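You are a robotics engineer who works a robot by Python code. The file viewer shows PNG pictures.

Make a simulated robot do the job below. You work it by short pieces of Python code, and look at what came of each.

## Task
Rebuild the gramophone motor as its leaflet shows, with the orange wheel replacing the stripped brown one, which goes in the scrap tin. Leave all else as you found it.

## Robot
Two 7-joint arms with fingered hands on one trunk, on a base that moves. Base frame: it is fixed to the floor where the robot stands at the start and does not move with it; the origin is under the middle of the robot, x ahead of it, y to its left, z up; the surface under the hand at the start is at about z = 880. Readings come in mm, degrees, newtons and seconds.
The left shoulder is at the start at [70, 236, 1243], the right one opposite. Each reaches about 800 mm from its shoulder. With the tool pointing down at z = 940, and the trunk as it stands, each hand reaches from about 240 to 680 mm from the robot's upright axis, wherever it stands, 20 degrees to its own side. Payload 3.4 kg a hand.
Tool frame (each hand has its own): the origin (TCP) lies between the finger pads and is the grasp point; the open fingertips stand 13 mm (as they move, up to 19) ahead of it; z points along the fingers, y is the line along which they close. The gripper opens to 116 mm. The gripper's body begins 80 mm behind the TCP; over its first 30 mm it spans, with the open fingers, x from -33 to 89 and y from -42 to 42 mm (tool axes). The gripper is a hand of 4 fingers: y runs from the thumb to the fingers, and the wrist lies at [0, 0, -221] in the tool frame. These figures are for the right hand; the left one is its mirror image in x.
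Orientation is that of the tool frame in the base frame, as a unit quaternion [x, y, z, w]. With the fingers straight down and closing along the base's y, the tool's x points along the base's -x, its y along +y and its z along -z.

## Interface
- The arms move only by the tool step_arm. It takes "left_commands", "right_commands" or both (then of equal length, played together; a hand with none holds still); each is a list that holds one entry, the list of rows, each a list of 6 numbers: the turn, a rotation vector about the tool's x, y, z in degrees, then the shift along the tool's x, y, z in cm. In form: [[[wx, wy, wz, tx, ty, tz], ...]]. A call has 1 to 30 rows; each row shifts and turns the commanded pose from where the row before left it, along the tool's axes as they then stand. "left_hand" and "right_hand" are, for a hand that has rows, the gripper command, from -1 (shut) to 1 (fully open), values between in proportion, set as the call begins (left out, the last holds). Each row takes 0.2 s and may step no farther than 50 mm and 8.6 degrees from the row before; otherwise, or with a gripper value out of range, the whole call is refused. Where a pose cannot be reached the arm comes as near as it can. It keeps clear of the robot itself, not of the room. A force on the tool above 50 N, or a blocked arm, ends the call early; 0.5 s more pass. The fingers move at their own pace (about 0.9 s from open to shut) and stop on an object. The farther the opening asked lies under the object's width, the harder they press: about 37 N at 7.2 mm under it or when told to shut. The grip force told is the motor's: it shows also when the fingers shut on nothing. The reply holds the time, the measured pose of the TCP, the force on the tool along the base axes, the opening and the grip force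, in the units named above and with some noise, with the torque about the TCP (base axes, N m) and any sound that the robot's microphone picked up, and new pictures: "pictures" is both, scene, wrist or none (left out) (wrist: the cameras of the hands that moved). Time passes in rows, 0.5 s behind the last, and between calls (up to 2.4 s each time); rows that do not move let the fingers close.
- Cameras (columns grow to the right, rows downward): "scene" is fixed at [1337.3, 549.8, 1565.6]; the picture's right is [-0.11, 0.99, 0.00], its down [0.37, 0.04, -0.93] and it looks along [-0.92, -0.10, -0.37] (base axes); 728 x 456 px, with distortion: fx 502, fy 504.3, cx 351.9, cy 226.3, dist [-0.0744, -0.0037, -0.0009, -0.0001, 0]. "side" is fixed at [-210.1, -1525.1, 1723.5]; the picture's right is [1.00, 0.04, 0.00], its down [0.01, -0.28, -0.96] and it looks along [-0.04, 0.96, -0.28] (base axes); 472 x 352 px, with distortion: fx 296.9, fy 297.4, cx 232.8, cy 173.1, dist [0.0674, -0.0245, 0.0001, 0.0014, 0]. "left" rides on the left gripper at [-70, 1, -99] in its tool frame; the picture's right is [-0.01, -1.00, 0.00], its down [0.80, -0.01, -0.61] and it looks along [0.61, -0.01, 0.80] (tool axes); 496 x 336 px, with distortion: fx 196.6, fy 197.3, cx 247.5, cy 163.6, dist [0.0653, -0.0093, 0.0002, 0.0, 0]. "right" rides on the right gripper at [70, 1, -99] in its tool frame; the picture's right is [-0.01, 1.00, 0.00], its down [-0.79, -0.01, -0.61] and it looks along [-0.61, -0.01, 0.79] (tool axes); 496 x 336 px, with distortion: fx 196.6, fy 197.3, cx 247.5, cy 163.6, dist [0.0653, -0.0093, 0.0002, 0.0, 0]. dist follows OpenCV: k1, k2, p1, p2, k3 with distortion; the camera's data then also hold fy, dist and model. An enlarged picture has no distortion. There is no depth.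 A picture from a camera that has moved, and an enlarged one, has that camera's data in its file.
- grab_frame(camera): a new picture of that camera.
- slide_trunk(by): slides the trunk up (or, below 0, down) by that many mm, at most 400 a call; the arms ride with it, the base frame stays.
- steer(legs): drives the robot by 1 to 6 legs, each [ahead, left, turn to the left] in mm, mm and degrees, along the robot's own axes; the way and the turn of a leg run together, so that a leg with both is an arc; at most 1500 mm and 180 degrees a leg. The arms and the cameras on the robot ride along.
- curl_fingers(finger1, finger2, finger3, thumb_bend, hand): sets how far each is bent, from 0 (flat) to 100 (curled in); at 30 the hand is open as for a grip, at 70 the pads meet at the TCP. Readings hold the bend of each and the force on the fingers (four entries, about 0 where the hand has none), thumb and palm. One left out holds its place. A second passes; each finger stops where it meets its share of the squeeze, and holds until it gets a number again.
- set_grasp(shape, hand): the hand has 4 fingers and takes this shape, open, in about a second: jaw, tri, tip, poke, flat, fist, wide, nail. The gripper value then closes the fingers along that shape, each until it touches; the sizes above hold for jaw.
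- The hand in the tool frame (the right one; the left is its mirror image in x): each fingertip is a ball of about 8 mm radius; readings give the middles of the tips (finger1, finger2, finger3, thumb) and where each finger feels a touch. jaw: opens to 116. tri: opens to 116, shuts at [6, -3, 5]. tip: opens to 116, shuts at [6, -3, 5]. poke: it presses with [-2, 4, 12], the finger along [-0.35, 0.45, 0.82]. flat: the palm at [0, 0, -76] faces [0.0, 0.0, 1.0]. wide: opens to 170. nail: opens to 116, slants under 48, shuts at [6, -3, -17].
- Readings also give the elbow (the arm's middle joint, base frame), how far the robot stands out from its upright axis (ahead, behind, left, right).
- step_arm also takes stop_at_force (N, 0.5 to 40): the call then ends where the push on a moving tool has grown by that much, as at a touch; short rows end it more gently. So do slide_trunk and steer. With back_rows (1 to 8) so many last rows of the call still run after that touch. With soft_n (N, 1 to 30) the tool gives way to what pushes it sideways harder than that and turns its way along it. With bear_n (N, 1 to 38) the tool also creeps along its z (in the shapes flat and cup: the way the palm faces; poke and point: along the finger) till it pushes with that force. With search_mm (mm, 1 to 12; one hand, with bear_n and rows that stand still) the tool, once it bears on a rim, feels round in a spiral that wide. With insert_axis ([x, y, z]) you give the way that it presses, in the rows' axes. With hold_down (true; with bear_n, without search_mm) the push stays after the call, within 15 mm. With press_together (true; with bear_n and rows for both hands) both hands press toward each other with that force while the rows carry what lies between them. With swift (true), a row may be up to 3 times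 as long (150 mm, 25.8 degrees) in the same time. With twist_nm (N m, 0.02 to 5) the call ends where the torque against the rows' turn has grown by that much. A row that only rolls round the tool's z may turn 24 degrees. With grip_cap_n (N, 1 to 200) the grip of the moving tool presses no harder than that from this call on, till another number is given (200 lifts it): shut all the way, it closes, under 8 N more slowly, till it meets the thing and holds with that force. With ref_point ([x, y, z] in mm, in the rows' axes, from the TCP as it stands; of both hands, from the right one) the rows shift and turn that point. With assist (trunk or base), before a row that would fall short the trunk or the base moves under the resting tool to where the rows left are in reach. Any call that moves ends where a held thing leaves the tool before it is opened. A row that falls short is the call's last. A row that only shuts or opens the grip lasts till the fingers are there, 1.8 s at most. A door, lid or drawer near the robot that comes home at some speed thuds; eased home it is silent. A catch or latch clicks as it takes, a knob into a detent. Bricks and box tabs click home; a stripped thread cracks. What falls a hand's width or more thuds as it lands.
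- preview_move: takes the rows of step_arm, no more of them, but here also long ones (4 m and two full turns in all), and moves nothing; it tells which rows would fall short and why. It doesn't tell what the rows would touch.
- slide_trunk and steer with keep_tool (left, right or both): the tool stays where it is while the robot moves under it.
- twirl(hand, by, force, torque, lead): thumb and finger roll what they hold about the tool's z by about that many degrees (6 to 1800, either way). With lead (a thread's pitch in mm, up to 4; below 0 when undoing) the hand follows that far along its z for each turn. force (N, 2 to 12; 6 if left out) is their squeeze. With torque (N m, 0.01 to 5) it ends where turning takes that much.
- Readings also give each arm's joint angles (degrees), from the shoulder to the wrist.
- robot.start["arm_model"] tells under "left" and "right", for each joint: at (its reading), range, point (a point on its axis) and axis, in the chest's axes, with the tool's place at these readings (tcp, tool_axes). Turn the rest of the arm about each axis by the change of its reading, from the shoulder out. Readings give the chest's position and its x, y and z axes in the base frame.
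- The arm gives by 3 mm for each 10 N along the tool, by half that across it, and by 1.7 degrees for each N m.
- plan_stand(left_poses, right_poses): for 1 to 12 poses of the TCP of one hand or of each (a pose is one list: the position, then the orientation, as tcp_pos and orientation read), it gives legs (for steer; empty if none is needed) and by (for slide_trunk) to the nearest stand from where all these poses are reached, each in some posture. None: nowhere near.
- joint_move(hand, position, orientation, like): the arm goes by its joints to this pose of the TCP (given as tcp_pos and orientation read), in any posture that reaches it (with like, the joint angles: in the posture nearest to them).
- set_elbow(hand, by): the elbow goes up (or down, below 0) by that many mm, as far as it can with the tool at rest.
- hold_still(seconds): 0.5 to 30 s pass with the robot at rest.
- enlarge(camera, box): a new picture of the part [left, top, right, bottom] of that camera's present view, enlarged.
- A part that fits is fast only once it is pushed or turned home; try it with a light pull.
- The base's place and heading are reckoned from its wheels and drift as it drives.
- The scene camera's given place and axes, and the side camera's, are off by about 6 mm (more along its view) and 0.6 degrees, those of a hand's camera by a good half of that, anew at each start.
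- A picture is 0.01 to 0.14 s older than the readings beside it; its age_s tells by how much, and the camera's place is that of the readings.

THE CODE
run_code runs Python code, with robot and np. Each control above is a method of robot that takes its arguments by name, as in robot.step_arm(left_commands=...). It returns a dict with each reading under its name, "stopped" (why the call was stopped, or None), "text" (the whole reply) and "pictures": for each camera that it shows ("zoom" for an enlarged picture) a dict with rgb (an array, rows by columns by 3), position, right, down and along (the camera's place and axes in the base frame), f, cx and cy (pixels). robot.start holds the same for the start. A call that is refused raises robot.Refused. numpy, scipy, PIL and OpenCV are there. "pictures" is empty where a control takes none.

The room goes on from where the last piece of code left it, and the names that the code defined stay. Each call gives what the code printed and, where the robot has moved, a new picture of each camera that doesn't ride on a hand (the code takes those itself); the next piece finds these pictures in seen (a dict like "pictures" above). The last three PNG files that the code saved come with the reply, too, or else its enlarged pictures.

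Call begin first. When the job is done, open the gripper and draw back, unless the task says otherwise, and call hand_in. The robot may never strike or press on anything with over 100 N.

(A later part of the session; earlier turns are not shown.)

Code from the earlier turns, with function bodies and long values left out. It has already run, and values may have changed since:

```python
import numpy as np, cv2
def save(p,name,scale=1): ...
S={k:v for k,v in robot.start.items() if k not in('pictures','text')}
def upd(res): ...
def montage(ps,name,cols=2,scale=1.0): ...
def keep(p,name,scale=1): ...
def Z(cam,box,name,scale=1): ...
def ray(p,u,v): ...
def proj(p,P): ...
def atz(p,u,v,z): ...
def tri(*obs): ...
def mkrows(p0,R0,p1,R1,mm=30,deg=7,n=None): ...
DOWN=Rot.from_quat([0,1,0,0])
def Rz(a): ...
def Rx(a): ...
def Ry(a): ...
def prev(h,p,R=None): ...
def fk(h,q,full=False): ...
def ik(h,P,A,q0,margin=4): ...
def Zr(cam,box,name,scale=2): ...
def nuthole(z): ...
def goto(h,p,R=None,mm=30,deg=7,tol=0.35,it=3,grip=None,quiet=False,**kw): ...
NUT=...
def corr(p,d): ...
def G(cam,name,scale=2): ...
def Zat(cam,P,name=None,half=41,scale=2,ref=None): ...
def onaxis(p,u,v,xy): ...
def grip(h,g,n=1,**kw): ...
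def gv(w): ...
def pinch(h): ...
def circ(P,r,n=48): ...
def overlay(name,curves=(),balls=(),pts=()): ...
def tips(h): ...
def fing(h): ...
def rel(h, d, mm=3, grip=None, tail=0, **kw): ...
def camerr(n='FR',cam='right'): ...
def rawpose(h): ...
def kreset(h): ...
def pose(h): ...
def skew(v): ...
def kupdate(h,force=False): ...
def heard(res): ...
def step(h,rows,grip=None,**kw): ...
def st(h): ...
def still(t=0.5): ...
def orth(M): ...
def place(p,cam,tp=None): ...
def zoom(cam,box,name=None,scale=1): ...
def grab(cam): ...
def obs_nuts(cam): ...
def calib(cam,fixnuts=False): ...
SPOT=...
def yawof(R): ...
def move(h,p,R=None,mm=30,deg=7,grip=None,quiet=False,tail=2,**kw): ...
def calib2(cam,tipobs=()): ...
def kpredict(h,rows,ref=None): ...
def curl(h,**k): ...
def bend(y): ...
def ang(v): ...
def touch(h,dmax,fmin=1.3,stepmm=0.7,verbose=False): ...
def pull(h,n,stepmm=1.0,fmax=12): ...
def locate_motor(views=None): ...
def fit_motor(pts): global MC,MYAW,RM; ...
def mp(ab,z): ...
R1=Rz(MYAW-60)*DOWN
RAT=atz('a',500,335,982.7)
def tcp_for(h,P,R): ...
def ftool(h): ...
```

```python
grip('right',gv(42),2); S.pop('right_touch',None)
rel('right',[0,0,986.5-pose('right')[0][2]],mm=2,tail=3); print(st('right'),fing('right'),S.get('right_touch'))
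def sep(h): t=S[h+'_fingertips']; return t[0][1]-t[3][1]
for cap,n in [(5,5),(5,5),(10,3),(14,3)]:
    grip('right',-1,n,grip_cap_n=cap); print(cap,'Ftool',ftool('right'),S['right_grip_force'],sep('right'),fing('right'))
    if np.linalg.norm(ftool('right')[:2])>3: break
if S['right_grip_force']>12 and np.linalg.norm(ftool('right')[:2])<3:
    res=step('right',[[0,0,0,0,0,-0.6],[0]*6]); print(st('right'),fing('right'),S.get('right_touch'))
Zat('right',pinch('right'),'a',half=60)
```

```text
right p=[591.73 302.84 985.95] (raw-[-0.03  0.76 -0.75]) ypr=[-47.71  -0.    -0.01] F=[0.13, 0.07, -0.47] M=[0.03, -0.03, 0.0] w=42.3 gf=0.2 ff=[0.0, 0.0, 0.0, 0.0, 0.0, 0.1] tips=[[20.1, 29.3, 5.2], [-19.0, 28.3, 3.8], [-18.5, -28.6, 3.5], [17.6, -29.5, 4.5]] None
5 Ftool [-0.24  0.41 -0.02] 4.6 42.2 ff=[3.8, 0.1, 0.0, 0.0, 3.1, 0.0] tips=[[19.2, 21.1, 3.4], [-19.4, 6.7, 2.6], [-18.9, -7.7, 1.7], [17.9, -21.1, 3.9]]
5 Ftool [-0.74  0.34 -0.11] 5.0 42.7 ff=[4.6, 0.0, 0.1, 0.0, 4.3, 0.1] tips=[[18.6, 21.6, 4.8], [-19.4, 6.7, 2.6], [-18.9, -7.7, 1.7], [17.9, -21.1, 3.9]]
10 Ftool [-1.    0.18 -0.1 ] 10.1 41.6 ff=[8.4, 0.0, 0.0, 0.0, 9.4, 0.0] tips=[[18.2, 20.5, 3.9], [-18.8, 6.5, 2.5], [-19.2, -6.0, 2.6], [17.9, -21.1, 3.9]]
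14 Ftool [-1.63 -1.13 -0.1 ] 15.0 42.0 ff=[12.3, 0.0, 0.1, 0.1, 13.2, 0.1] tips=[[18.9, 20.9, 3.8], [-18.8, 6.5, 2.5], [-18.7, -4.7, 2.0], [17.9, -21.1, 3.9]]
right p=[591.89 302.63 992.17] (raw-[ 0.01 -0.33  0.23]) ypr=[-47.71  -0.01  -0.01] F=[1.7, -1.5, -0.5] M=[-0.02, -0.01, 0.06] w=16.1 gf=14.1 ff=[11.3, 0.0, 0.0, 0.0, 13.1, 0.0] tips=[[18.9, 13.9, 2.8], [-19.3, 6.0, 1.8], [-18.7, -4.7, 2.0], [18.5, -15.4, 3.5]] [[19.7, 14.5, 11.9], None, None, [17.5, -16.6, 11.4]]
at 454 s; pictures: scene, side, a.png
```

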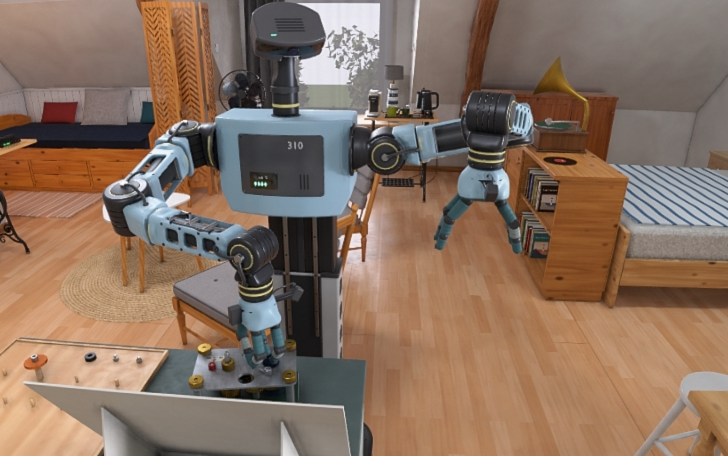

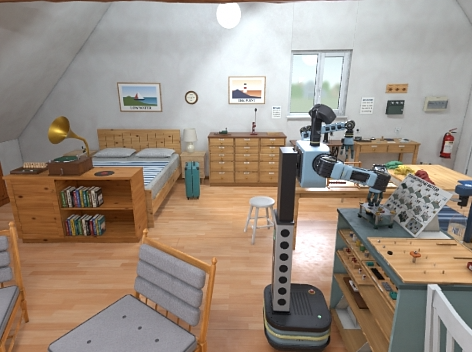

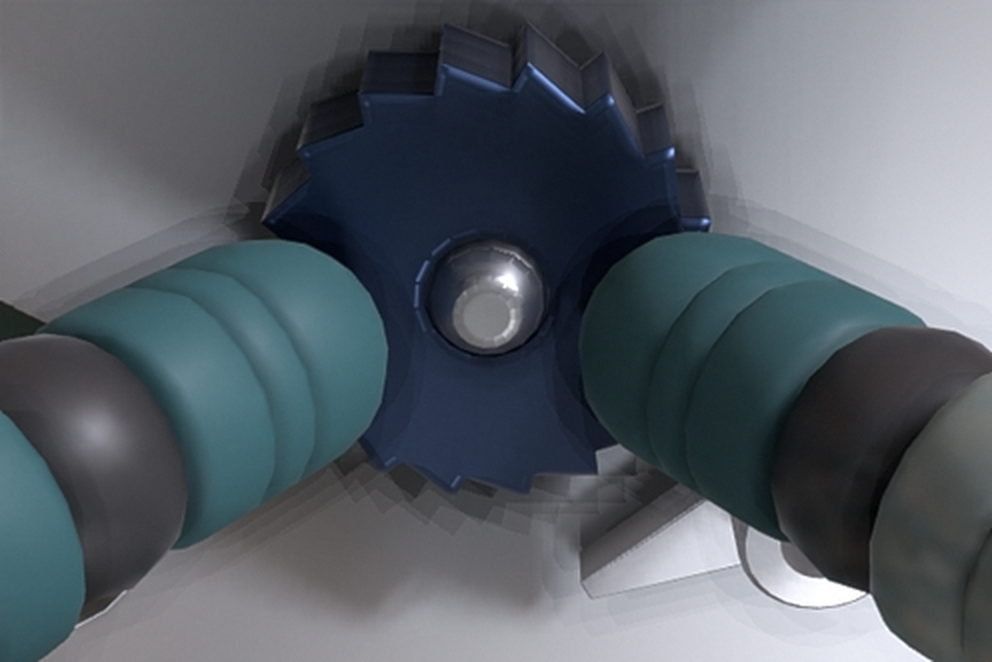

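```python
step('right',[[0,0,0,0.04,0,0]]+[[0]*6]*2); print('Ftool',ftool('right'),S['right_grip_force'],fing('right'))
for cap in [18,23]:
    grip('right',-1,2,grip_cap_n=cap); print(cap,'Ftool',ftool('right'),S['right_grip_force'],sep('right'),fing('right'))
    if np.linalg.norm(ftool('right')[:2])>3.5: break
if np.linalg.norm(ftool('right')[:2])<3.5:
    res=step('right',[[0,0,0,0,0,-0.45],[0]*6]); print(st('right'),fing('right'),S.get('right_touch'))
Zat('right',pinch('right'),'a',half=60)
```

```text
Ftool [-2.13  0.78 -0.09] 13.9 ff=[11.4, 0.0, 0.0, 0.1, 13.0, 0.0] tips=[[18.9, 13.9, 2.8], [-19.3, 6.0, 1.8], [-18.7, -4.7, 2.0], [19.3, -15.4, 3.4]]
18 Ftool [-2.79  0.54 -0.56] 18.0 29.0 ff=[14.7, 0.0, 0.0, 0.1, 15.9, 0.0] tips=[[18.9, 13.9, 2.8], [-19.3, 6.0, 1.8], [-18.7, -4.7, 2.0], [17.5, -15.1, 2.9]]
23 Ftool [-2.22  0.35 -0.71] 22.8 29.0 ff=[18.9, 0.1, 0.1, 0.0, 19.8, 0.1] tips=[[18.9, 13.9, 2.8], [-19.3, 6.0, 1.8], [-18.7, -4.7, 2.0], [17.5, -15.1, 2.9]]
   ['heard: pop']
right p=[591.53 302.88 996.57] (raw-[-0.33 -0.58 -0.27]) ypr=[-47.71  -0.01  -0.01] F=[1.4, -2.2, 0.3] M=[-0.05, -0.06, -0.02] w=15.8 gf=11.3 ff=[17.2, 0.0, 0.0, 0.0, 19.0, 0.1] tips=[[18.9, 13.9, 2.8], [-19.3, 6.0, 1.8], [-18.7, -4.7, 2.0], [17.5, -15.1, 2.9]] [[20.4, 15.4, 12.2], None, None, [18.5, -15.6, 11.0]]
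at 457 s; pictures: scene, side, a.png
```

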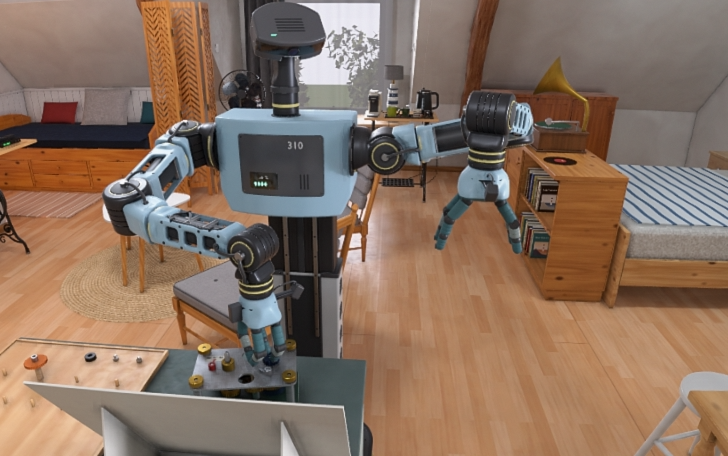

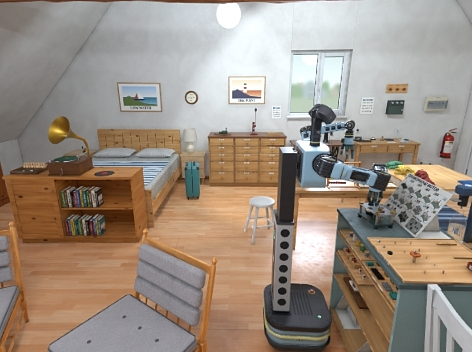

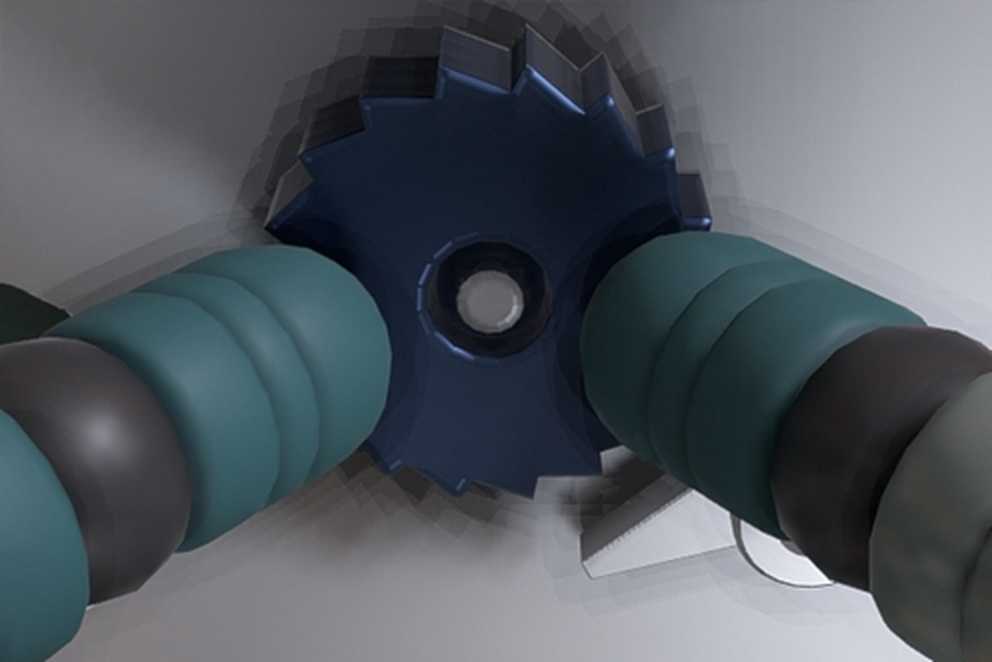

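```python
grip('right',-1,3,grip_cap_n=8); print('Ftool',ftool('right'),S['right_grip_force'],fing('right'))
step('right',[[0,0,0,0.05,0,0]]+[[0]*6]*3); print('Ftool',ftool('right'),S['right_grip_force'],fing('right'))
res=rel('right',[0,0,14],mm=2,tail=3); print(st('right'),fing('right'),S.get('right_touch'))
Zat('right',pinch('right'),'a',half=60)
Zat('scene',pinch('right')-[0,0,10],'b',half=30,scale=1.3)
```

```text
Ftool [-1.12  0.53  0.76] 5.6 ff=[1.3, 0.0, 0.1, 0.0, 0.0, 0.1] tips=[[18.9, 14.1, 2.7], [-18.4, 6.9, 2.7], [-18.4, -6.0, 2.8], [19.1, -14.4, 3.3]]
Ftool [-0.34  0.09 -0.2 ] 7.1 ff=[0.0, 0.1, 0.1, 0.0, 0.0, 0.1] tips=[[18.6, 6.7, 4.4], [-19.2, 7.0, 6.1], [-19.0, -6.6, 5.7], [19.0, -6.8, 5.1]]
right p=[ 591.07  303.25 1011.08] (raw-[-0.77  0.55  1.12]) ypr=[-47.71  -0.02  -0.  ] F=[-0.27, -0.28, 0.31] M=[0.0, 0.0, 0.01] w=0.0 gf=7.9 ff=[0.1, 0.0, 0.1, 0.0, 0.0, 0.1] tips=[[18.8, 5.7, 4.4], [-18.6, 6.0, 5.8], [-19.2, -5.4, 4.9], [18.9, -5.3, 3.9]] [[20.4, 14.9, 11.4], None, None, None]
at 462 s; pictures: scene, side, a.png, b.png
```

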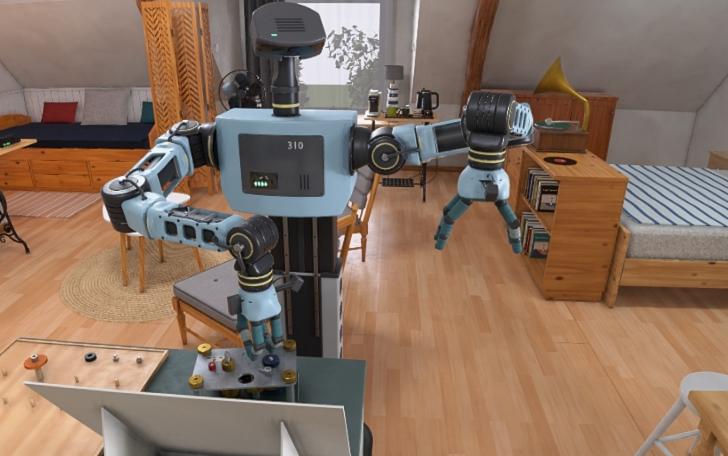

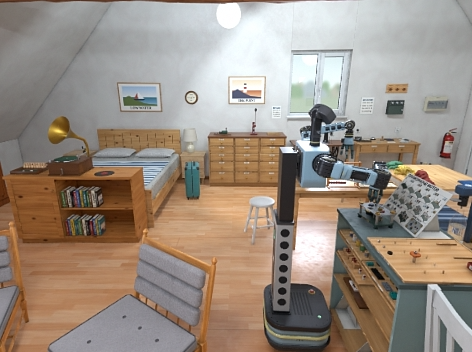

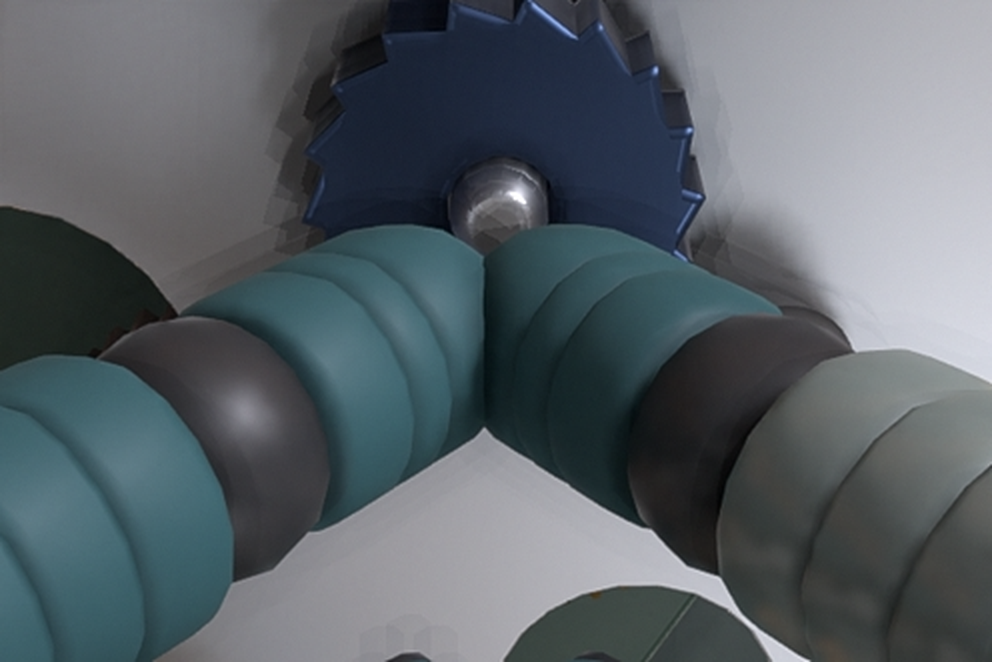

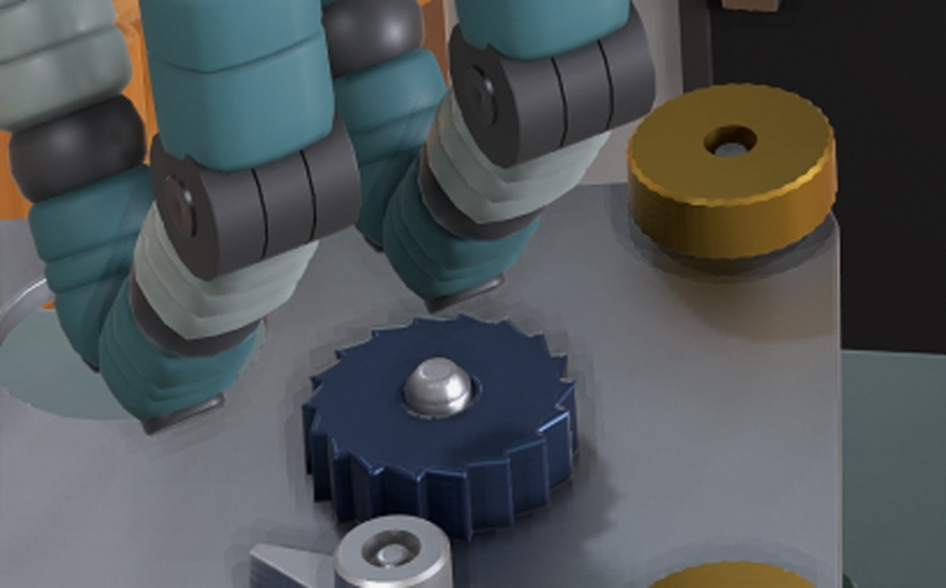

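```python
grip('right',gv(42),3); S.pop('right_touch',None)
move('right',tcp_for('right',[*RAT[:2],987],R1),R1,mm=5,tail=3)
Zat('right',RAT,'a',half=60); overlay('a',[circ([*RAT[:2],982.2],16.3),circ([*RAT[:2],982.2],4.8)],tips('right'))
```

```text
right p=[591.3  302.68 992.1 ] (raw-[-0.2  -1.08  0.4 ]) ypr=[-47.71  -0.    -0.  ] F=[-0.4, 0.19, -0.05] M=[-0.04, 0.04, 0.01] w=41.6 gf=0.0
at 465 s; pictures: scene, side, a.png
```

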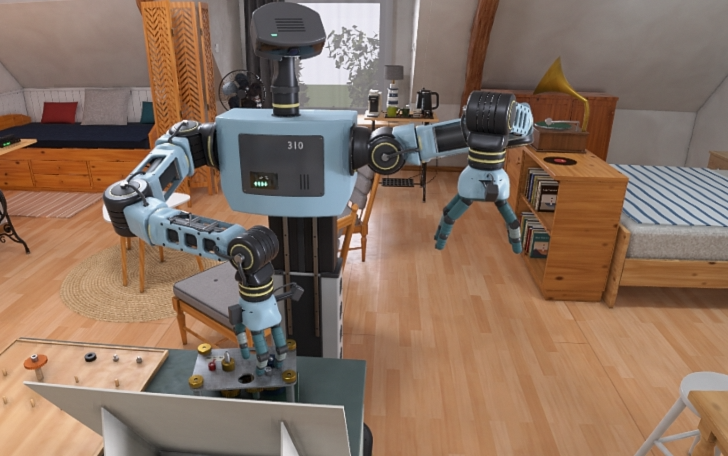

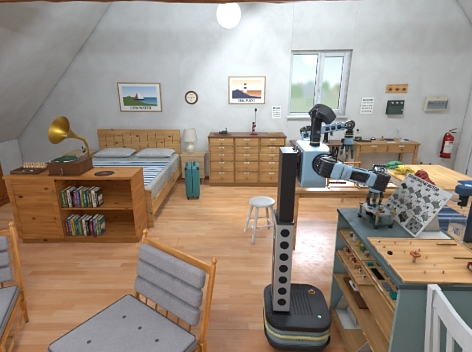

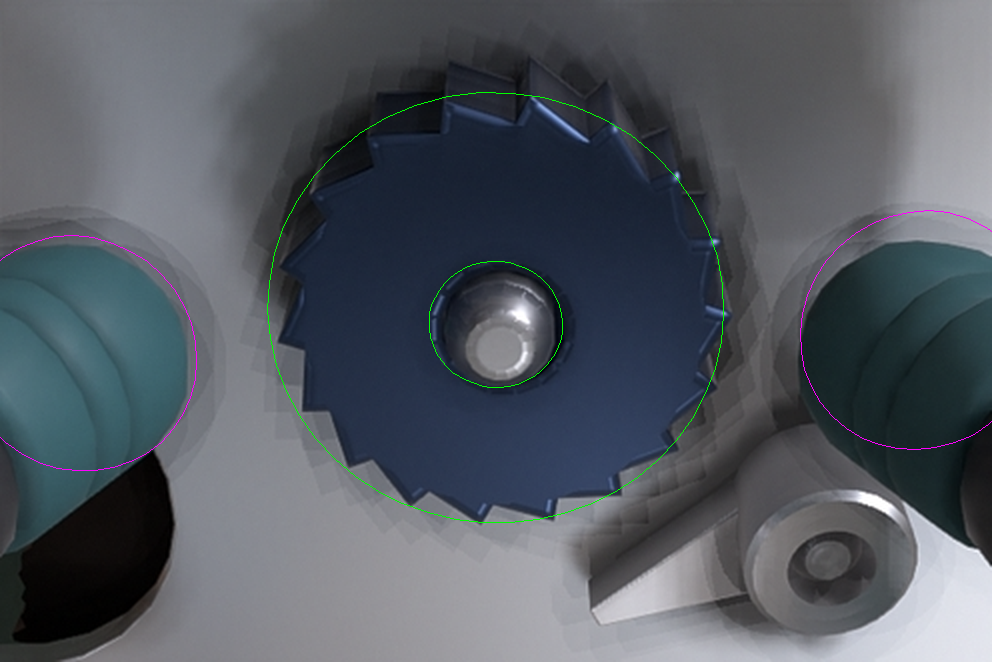

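```python
RAT=atz('a',503,327,982.2); PX=18.5
move('right',tcp_for('right',[*RAT[:2],981.0],R1),R1,mm=1.5,tail=3); print(fing('right'),S.get('right_touch'))
grip('right',-1,4,grip_cap_n=4); print('Ftool',ftool('right'),S['right_grip_force'],sep('right'),fing('right'),S.get('right_touch'))
res=rel('right',[0,0,5],mm=1.5,tail=2); print(st('right'),fing('right'),S.get('right_touch'))
Zat('right',pinch('right'),'a',half=60)
```

```text
right p=[591.84 303.   986.15] (raw-[-0.34 -0.2   0.65]) ypr=[-47.71   0.    -0.  ] F=[0.07, -0.32, 0.0] M=[-0.01, -0.02, 0.02] w=41.6 gf=0.1
ff=[0.0, 0.1, 0.1, 0.1, 0.1, 0.1] tips=[[19.7, 29.3, 5.2], [-18.5, 28.5, 5.2], [-19.8, -29.0, 4.1], [18.6, -28.7, 5.4]] None
Ftool [-0.06 -0.31 -0.24] 3.9 42.400000000000006 ff=[2.6, 0.0, 0.1, 0.0, 3.2, 0.0] tips=[[19.3, 21.3, 4.2], [-18.5, 3.8, 4.0], [-18.8, -7.1, 3.8], [18.7, -21.1, 3.8]] [[18.7, 15.1, 4.0], None, None, [17.8, -15.2, 4.0]]
right p=[591.65 302.93 991.29] (raw-[-1.05 -0.33  0.71]) ypr=[-47.71   0.    -0.  ] F=[-0.72, -0.79, -1.51] M=[-0.03, -0.02, 0.01] w=17.0 gf=3.6 ff=[2.9, 0.0, 0.0, 0.0, 4.0, 0.1] tips=[[18.4, 21.3, 4.5], [-18.5, 3.8, 4.0], [-18.8, -7.1, 3.8], [18.7, -21.1, 3.8]] [[18.6, 14.9, 4.9], None, None, [18.5, -15.2, 4.4]]
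at 470 s; pictures: scene, side, a.png
```

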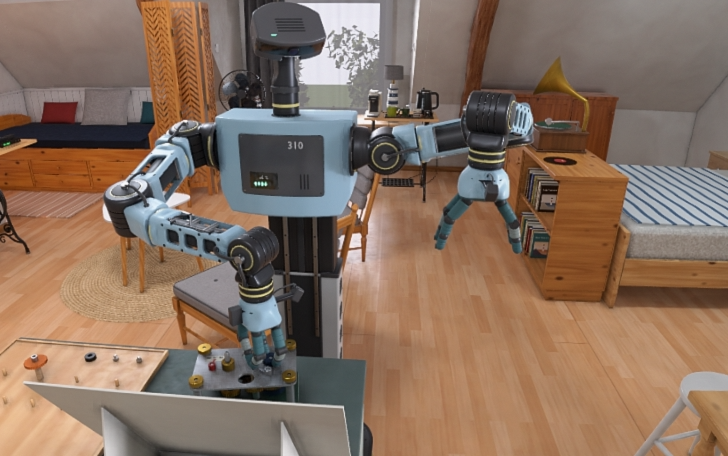

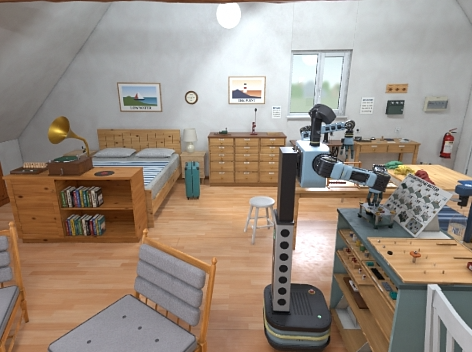

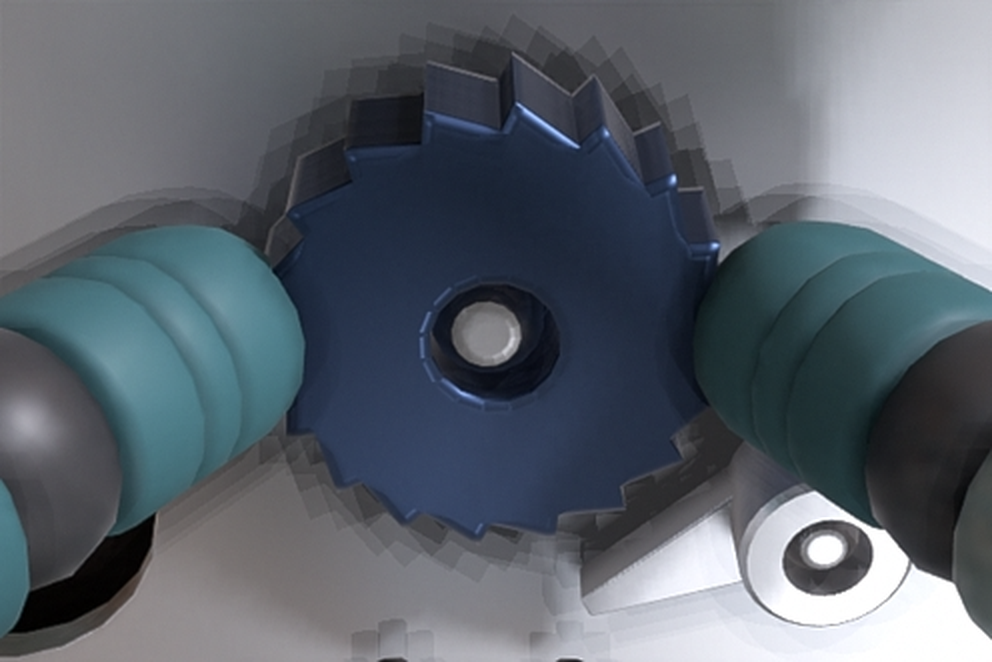

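```python
step('right',[[0,0,0,0,-0.04,0]]+[[0]*6]*2,-1,grip_cap_n=7); print('Ftool',ftool('right'),S['right_grip_force'],sep('right'))
res=rel('right',[0,0,14],mm=1.5,tail=3); print(st('right'),fing('right'),S.get('right_touch'))
Zat('right',pinch('right'),'a',half=60)
```

```text
Ftool [ 0.5  -0.29  0.41] 6.8 40.5
right p=[ 591.07  302.62 1005.37] (raw-[-0.97 -0.52  0.33]) ypr=[-47.71  -0.     0.  ] F=[0.17, -0.09, -0.53] M=[-0.03, -0.06, 0.0] w=16.2 gf=7.0 ff=[6.0, 0.0, 0.1, 0.1, 6.1, 0.0] tips=[[18.7, 22.0, 3.7], [-18.5, 3.2, 4.1], [-19.3, -5.8, 4.2], [19.5, -19.2, 4.5]] [[18.7, 16.0, 5.3], None, None, [18.4, -14.3, 3.5]]
at 473 s; pictures: scene, side, a.png
```

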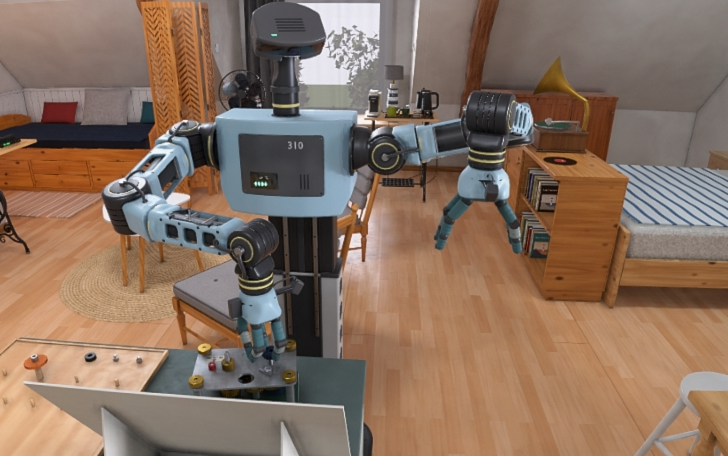

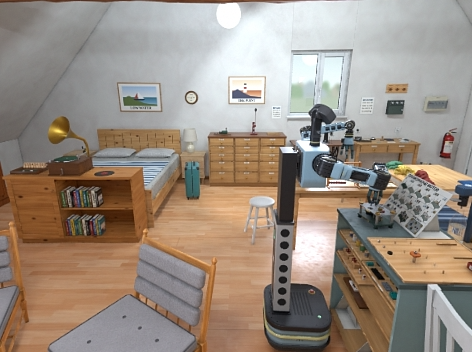

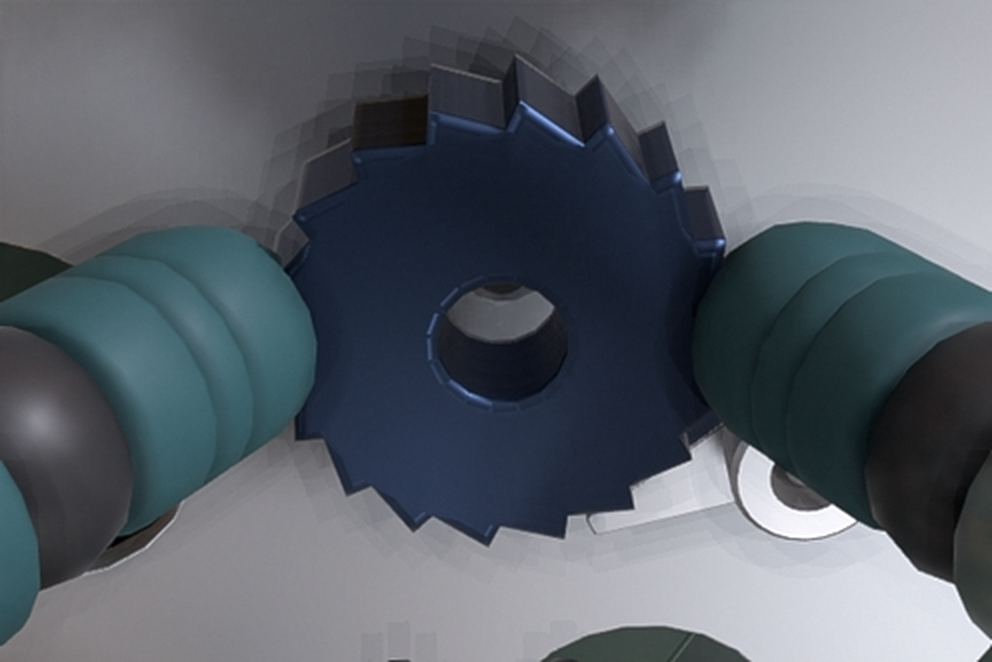

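```python
def held(h): return S[h+'_finger forces'][0]>1.2 and S[h+'_finger forces'][4]>1.2
def carry(xy,R,zlow,zhigh=1045,h='right'):
    p,R0=pose(h)
    if p[2]<zhigh: res=move(h,[p[0],p[1],zhigh],R0,mm=10,tail=0,quiet=True); assert not res['stopped']
    T=tcp_for(h,[xy[0],xy[1],zlow],R)
    res=move(h,[T[0],T[1],max(zhigh,T[2])],R,mm=20,deg=5,tail=1,quiet=True); assert not res['stopped']
    res=move(h,T,R,mm=12,tail=3); assert not res['stopped']
carry(SPOT['ratchet']+[0,-5],DOWN,902); print(fing('right'))
assert held('right')
touch('right',7,fmin=0.8,verbose=True); print(fing('right'),S.get('right_touch'))
```

```text
['heard: thud']
right p=[ 559.73   50.02 1044.6 ] (raw-[-0.13  0.08 -0.1 ]) ypr=[-22.19  -0.09  -0.01] F=[0.6, -0.4, 0.3] M=[-0.04, -0.02, -0.01] w=3.7 gf=0.1 STOP: stopped in row 15 (right hand): the held thing left the tool; the commanded pose is now the measured one
Traceback (most recent call last):
  File "code64", line 9, in <module>
    carry(SPOT['ratchet']+[0,-5],DOWN,902); print(fing('right'))
    ~~~~~^^^^^^^^^^^^^^^^^^^^^^^^^^^^^^^^^
  File "code64", line 7, in carry
    res=move(h,[T[0],T[1],max(zhigh,T[2])],R,mm=20,deg=5,tail=1,quiet=True); assert not res['stopped']
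                                                                                    ^^^^^^^^^^^^^^^^^^
AssertionError
at 478 s; pictures: scene, side
```

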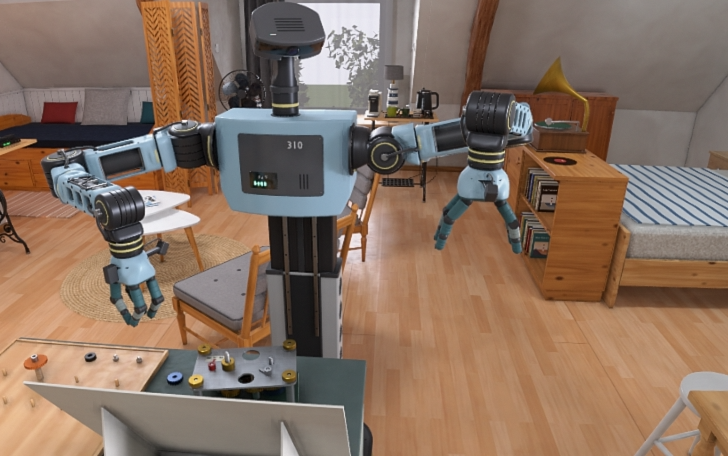

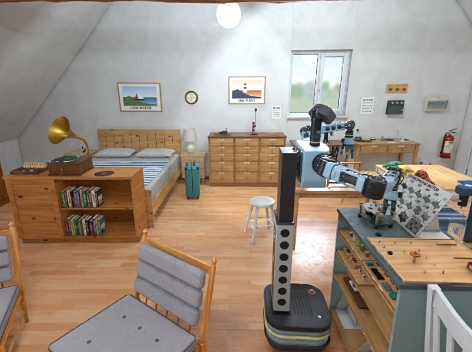

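```python
grip('right',gv(60),1)
X=atz(seen['scene'],174,378,890); print(X)
move('right',[570,100,1030],DOWN,tail=3)
G('right','g',2)
Zat('right',X-[15,0,0],'a',half=60)
```

```text
[549.02  91.26 890.  ]
right p=[ 569.67  100.17 1029.63] (raw-[-0.47  0.23 -0.43]) ypr=[-0.03 -0.06 -0.06] F=[0.32, 0.16, -0.25] M=[0.03, 0.03, -0.01] w=59.4 gf=0.1
at 480 s; pictures: scene, side, g.png, a.png
```

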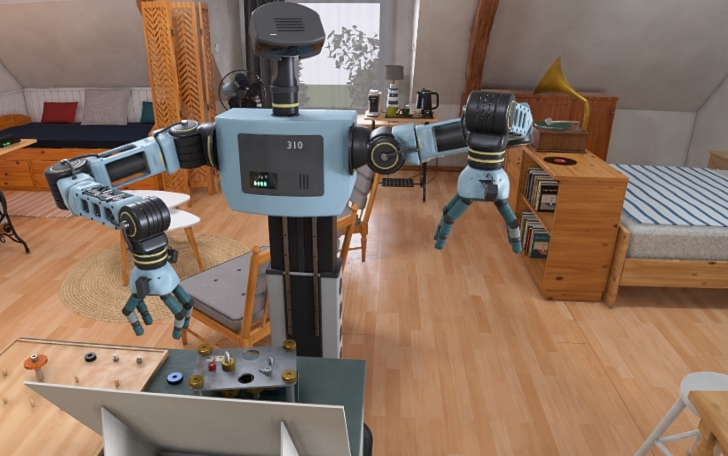

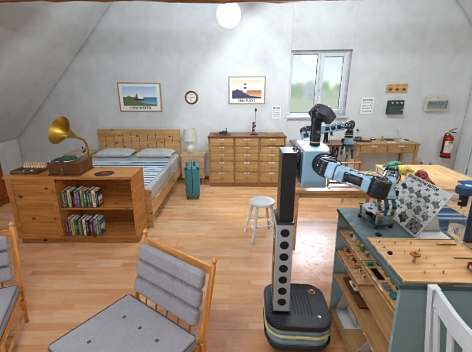

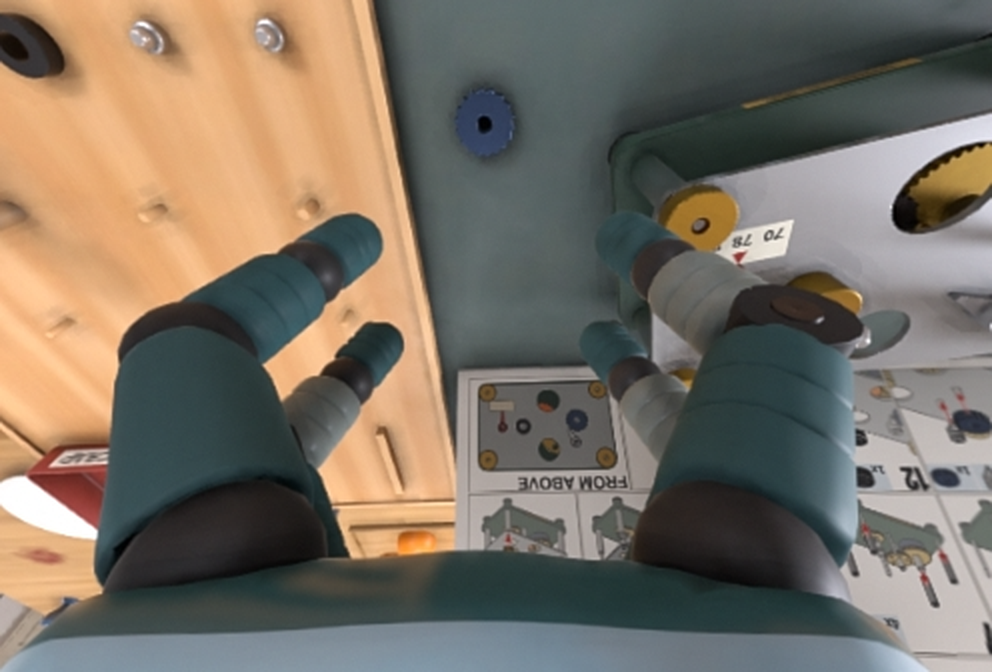

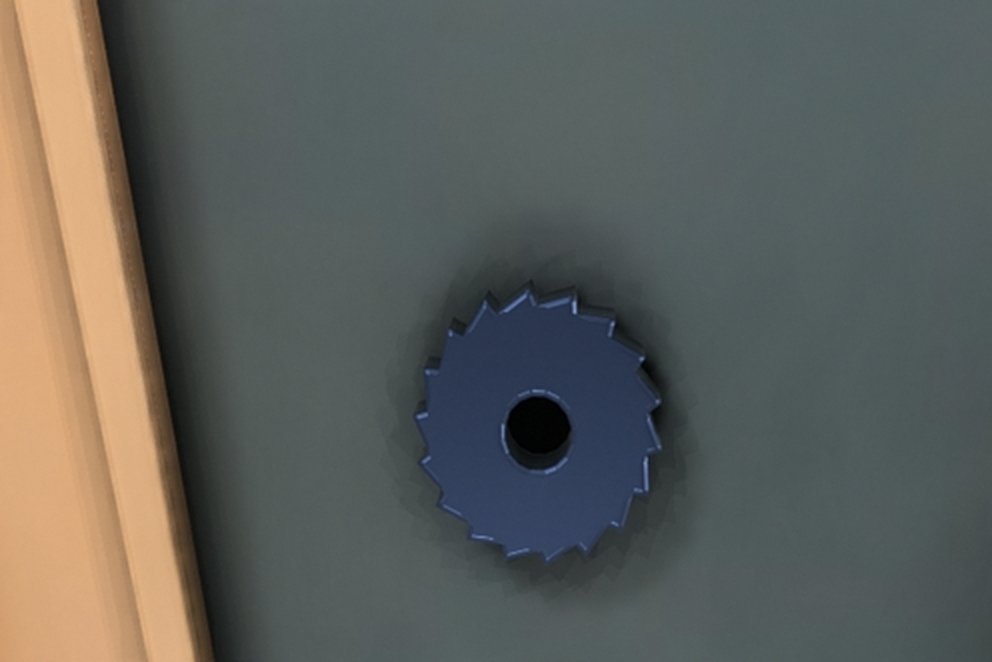

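```python
RATB=atz('a',538,431,890); print(RATB)
def see_nut(P,name='a',half=60,cam='right'):
    z=Zat(cam,P,half=half); b=nuthole(z); keep(z,name,2)
    if b is None: print('no hole found'); return None
    X=atz(z,*b[1][0],P[2]); overlay(name,[circ(X,13.2)],tips(cam),[X]); return X
grip('right',gv(38),1)
R2=Rz(-160)*DOWN
move('right',[600,150,1050],DOWN,tail=0,quiet=True)
move('right',tcp_for('right',NUT['FR']+[0,0,50],R2),R2,deg=8,tail=1)
move('right',tcp_for('right',NUT['FR']+[0,0,12],R2),R2,mm=10,tail=3); print(S['right_joint angles'])
X=see_nut(NUT['FR']); print(X,NUT['FR'])
```

```text
[546.59  95.83 890.  ]
right p=[ 547.78  172.95 1041.11] (raw-[0.12 0.05 0.09]) ypr=[-160.04    0.16   -0.02] F=[-0.8, -0.1, -0.1] M=[-0.01, -0.01, 0.02] w=38.0 gf=0.0
right p=[ 547.31  172.41 1003.43] (raw-[ 0.09 -0.31  0.77]) ypr=[-160.     -0.      0.01] F=[0.35, 0.13, -0.3] M=[0.02, -0.01, 0.0] w=38.0 gf=0.0
[67.7, 37.3, -79.1, 111.3, 72.3, -93.4, 142.0]
[564.76 178.99 985.7 ] [564.61 179.03 985.7 ]
at 489 s; pictures: scene, side, a.png
```

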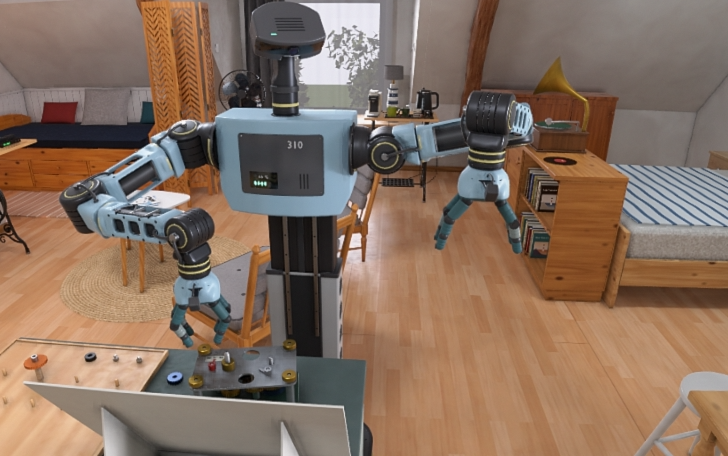

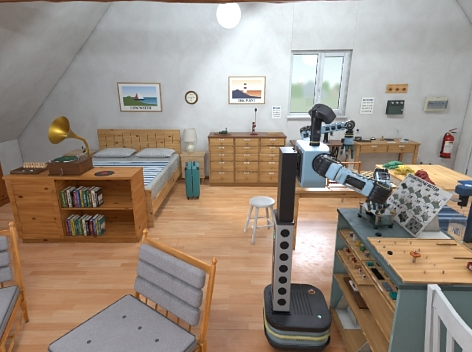

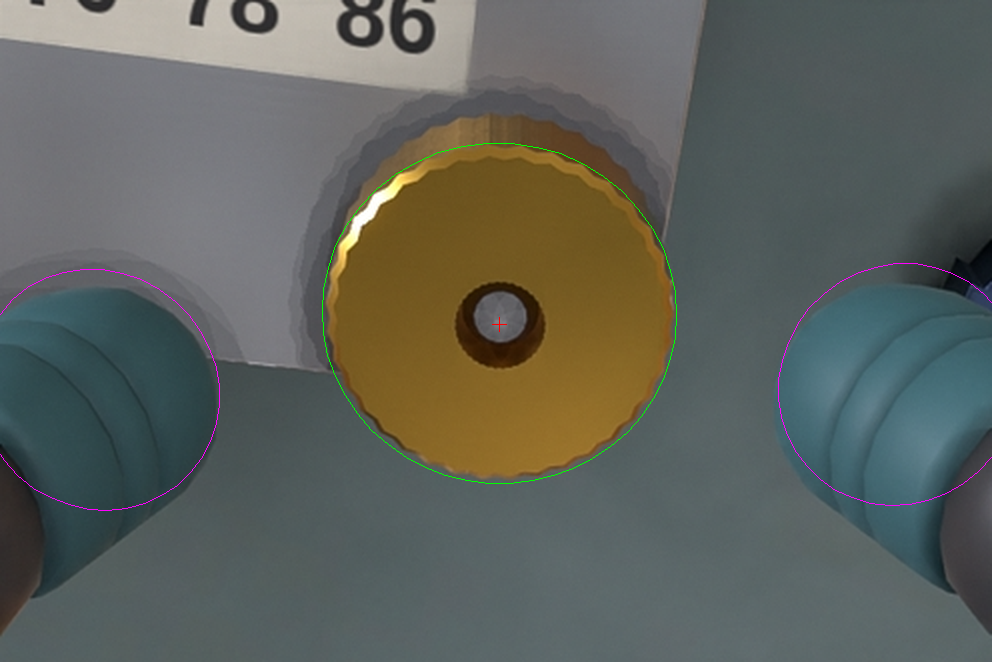

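```python
def pinch_on(h='right',caps=(5,10),n0=4):
    S.pop(h+'_touch',None)
    for i,cap in enumerate(caps):
        grip(h,-1,n0 if i==0 else 2,grip_cap_n=cap)
        if np.linalg.norm(ftool(h)[:2])>4: print('SIDE FORCE'); break
    print('pinch: Ftool',ftool(h),'gf',S[h+'_grip_force'],'sep',round(sep(h),1),S[h+'_finger forces'],S.get(h+'_touch'))
def turn(h,deg,dz=0,per=6,tail=2,refx=None,**kw):
    # turn about the upright axis through the pinch; + is anticlockwise seen from above
    n=max(1,int(np.ceil(abs(deg)/per)));rx=PX if refx is None else refx
    rows=[[0,0,-deg/n,0,0,-dz/n/10]]*n+[[0]*6]*tail
    for i in range(0,len(rows),30):
        res=step(h,rows[i:i+30],ref_point=[rx if h=='right' else -rx,0,5],**kw)
        if res['stopped']: break
    return res
move('right',tcp_for('right',[*X[:2],981.8],R2),R2,mm=3,tail=3,stop_at_force=4)
pinch_on(caps=(5,9,13))
rel('right',[0,0,1.5],tail=3); print('pull',st('right'))
rel('right',[0,0,-1.5],tail=3); print(st('right'))
for i in range(3):
    res=turn('right',5,per=2.5,tail=3); print(st('right'),S['right_finger forces'])
    if np.linalg.norm(ftool('right')[:2])>6: break
see_nut(NUT['FR'])
```

```text
right p=[547.49 172.39 986.83] (raw-[ 0.21 -0.49  0.07]) ypr=[-160.      0.      0.02] F=[0.05, -0.26, 0.06] M=[0.0, 0.02, -0.01] w=38.0 gf=0.1
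pinch: Ftool [-0.02 -0.61  0.21] gf 12.9 sep 34.4 [12.6, 0.0, 0.0, 0.0, 13.3, 0.0] [[18.2, 12.4, 5.6], None, None, [18.8, -13.4, 4.0]]
pull right p=[547.58 172.2  988.16] (raw-[ 0.12 -0.3  -1.06]) ypr=[-159.99   -0.      0.05] F=[0.22, 0.61, -2.07] M=[-0.06, 0.1, 0.06] w=14.6 gf=14.0
right p=[547.57 172.14 986.61] (raw-[-0.07 -0.24 -0.21]) ypr=[-159.99   -0.01    0.05] F=[1.2, 0.8, -0.09] M=[0.0, 0.0, -0.01] w=14.6 gf=12.6
right p=[548.22 170.78 986.48] (raw-[ 0.18  0.62 -0.68]) ypr=[-155.06   -0.01    0.06] F=[0.36, 0.98, 0.04] M=[-0.02, 0.01, -0.05] w=14.6 gf=12.9 [12.4, 0.0, 0.0, 0.1, 12.4, 0.1]
right p=[548.83 169.24 986.55] (raw-[-0.63 -0.44  0.35]) ypr=[-150.1    -0.01    0.1 ] F=[0.76, 1.13, 0.14] M=[-0.02, 0.03, -0.04] w=14.6 gf=13.5 [11.9, 0.1, 0.0, 0.0, 12.6, 0.1]
right p=[549.68 167.8  986.43] (raw-[-0.08 -0.4  -0.63]) ypr=[-145.11   -0.01    0.08] F=[-0.9, 0.92, 0.29] M=[0.02, -0.02, -0.03] w=15.1 gf=13.5 [12.2, 0.1, 0.0, 0.0, 13.3, 0.0]
no hole found
at 500 s; pictures: scene, side, a.png
```

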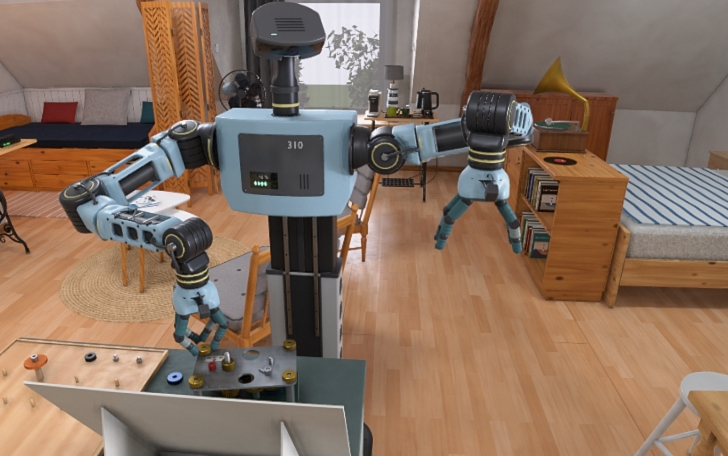

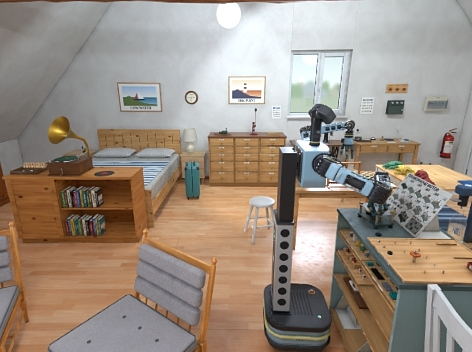

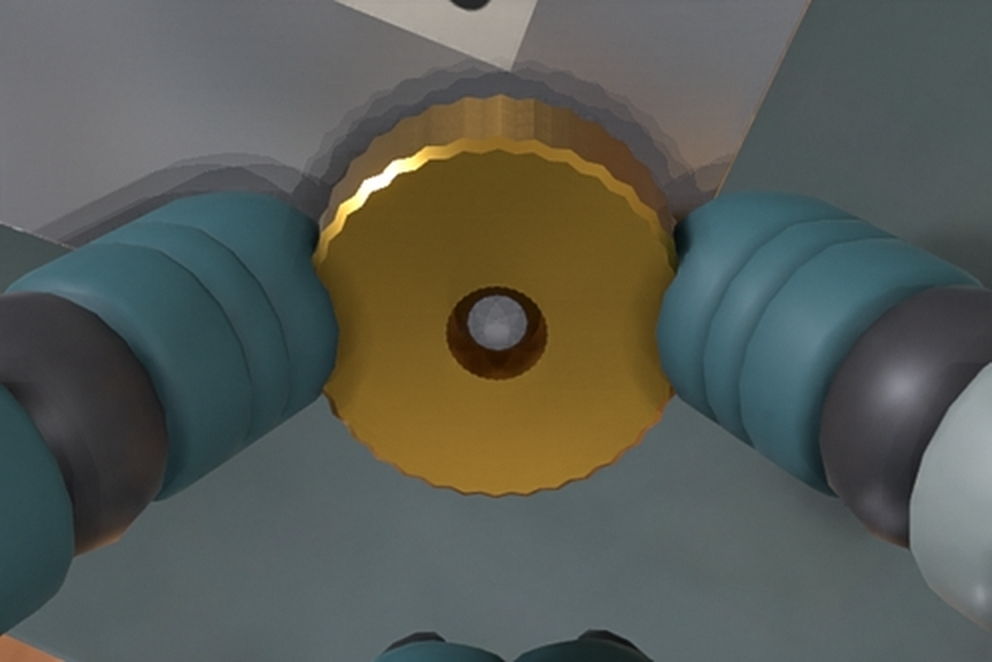

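```python
Zat('scene',NUT['FR']+[20,0,5],'b',half=22,scale=1.3)
for i in range(4):
    res=turn('right',30,per=6,tail=3); print(st('right'),S['right_finger forces'])
    if res['stopped'] or np.linalg.norm(ftool('right')[:2])>6: break
see_nut(NUT['FR'])
Zat('scene',NUT['FR']+[20,0,5],'c',half=22,scale=1.3)
```

```text
right p=[557.19 161.63 986.28] (raw-[ 0.61 -0.03 -0.58]) ypr=[-115.08   -0.05    0.09] F=[0.05, 1.83, -0.04] M=[0.01, 0.0, -0.02] w=15.1 gf=13.3 [12.4, 0.0, 0.0, 0.0, 12.8, 0.0]
right p=[566.3  159.7  986.18] (raw-[-0.7  -0.4  -0.58]) ypr=[-85.06  -0.06   0.06] F=[1.87, 3.04, 0.04] M=[0.0, -0.02, -0.02] w=14.3 gf=12.9 [13.8, 0.1, 0.1, 0.0, 11.7, 0.0]
right p=[575.42 163.27 986.23] (raw-[0.48 1.23 0.27]) ypr=[-55.03  -0.09   0.02] F=[0.65, 2.62, 0.14] M=[-0.02, 0.02, -0.07] w=14.2 gf=13.3 [14.1, 0.1, 0.0, 0.0, 11.8, 0.0]
right p=[581.55 170.83 986.04] (raw-[ 0.05  0.87 -0.04]) ypr=[-25.09  -0.08  -0.04] F=[0.88, 1.7, 0.69] M=[0.02, 0.02, -0.04] w=13.9 gf=12.7 [14.1, 0.0, 0.0, 0.0, 12.0, 0.1]
at 506 s; pictures: scene, side, b.png, a.png, c.png
```

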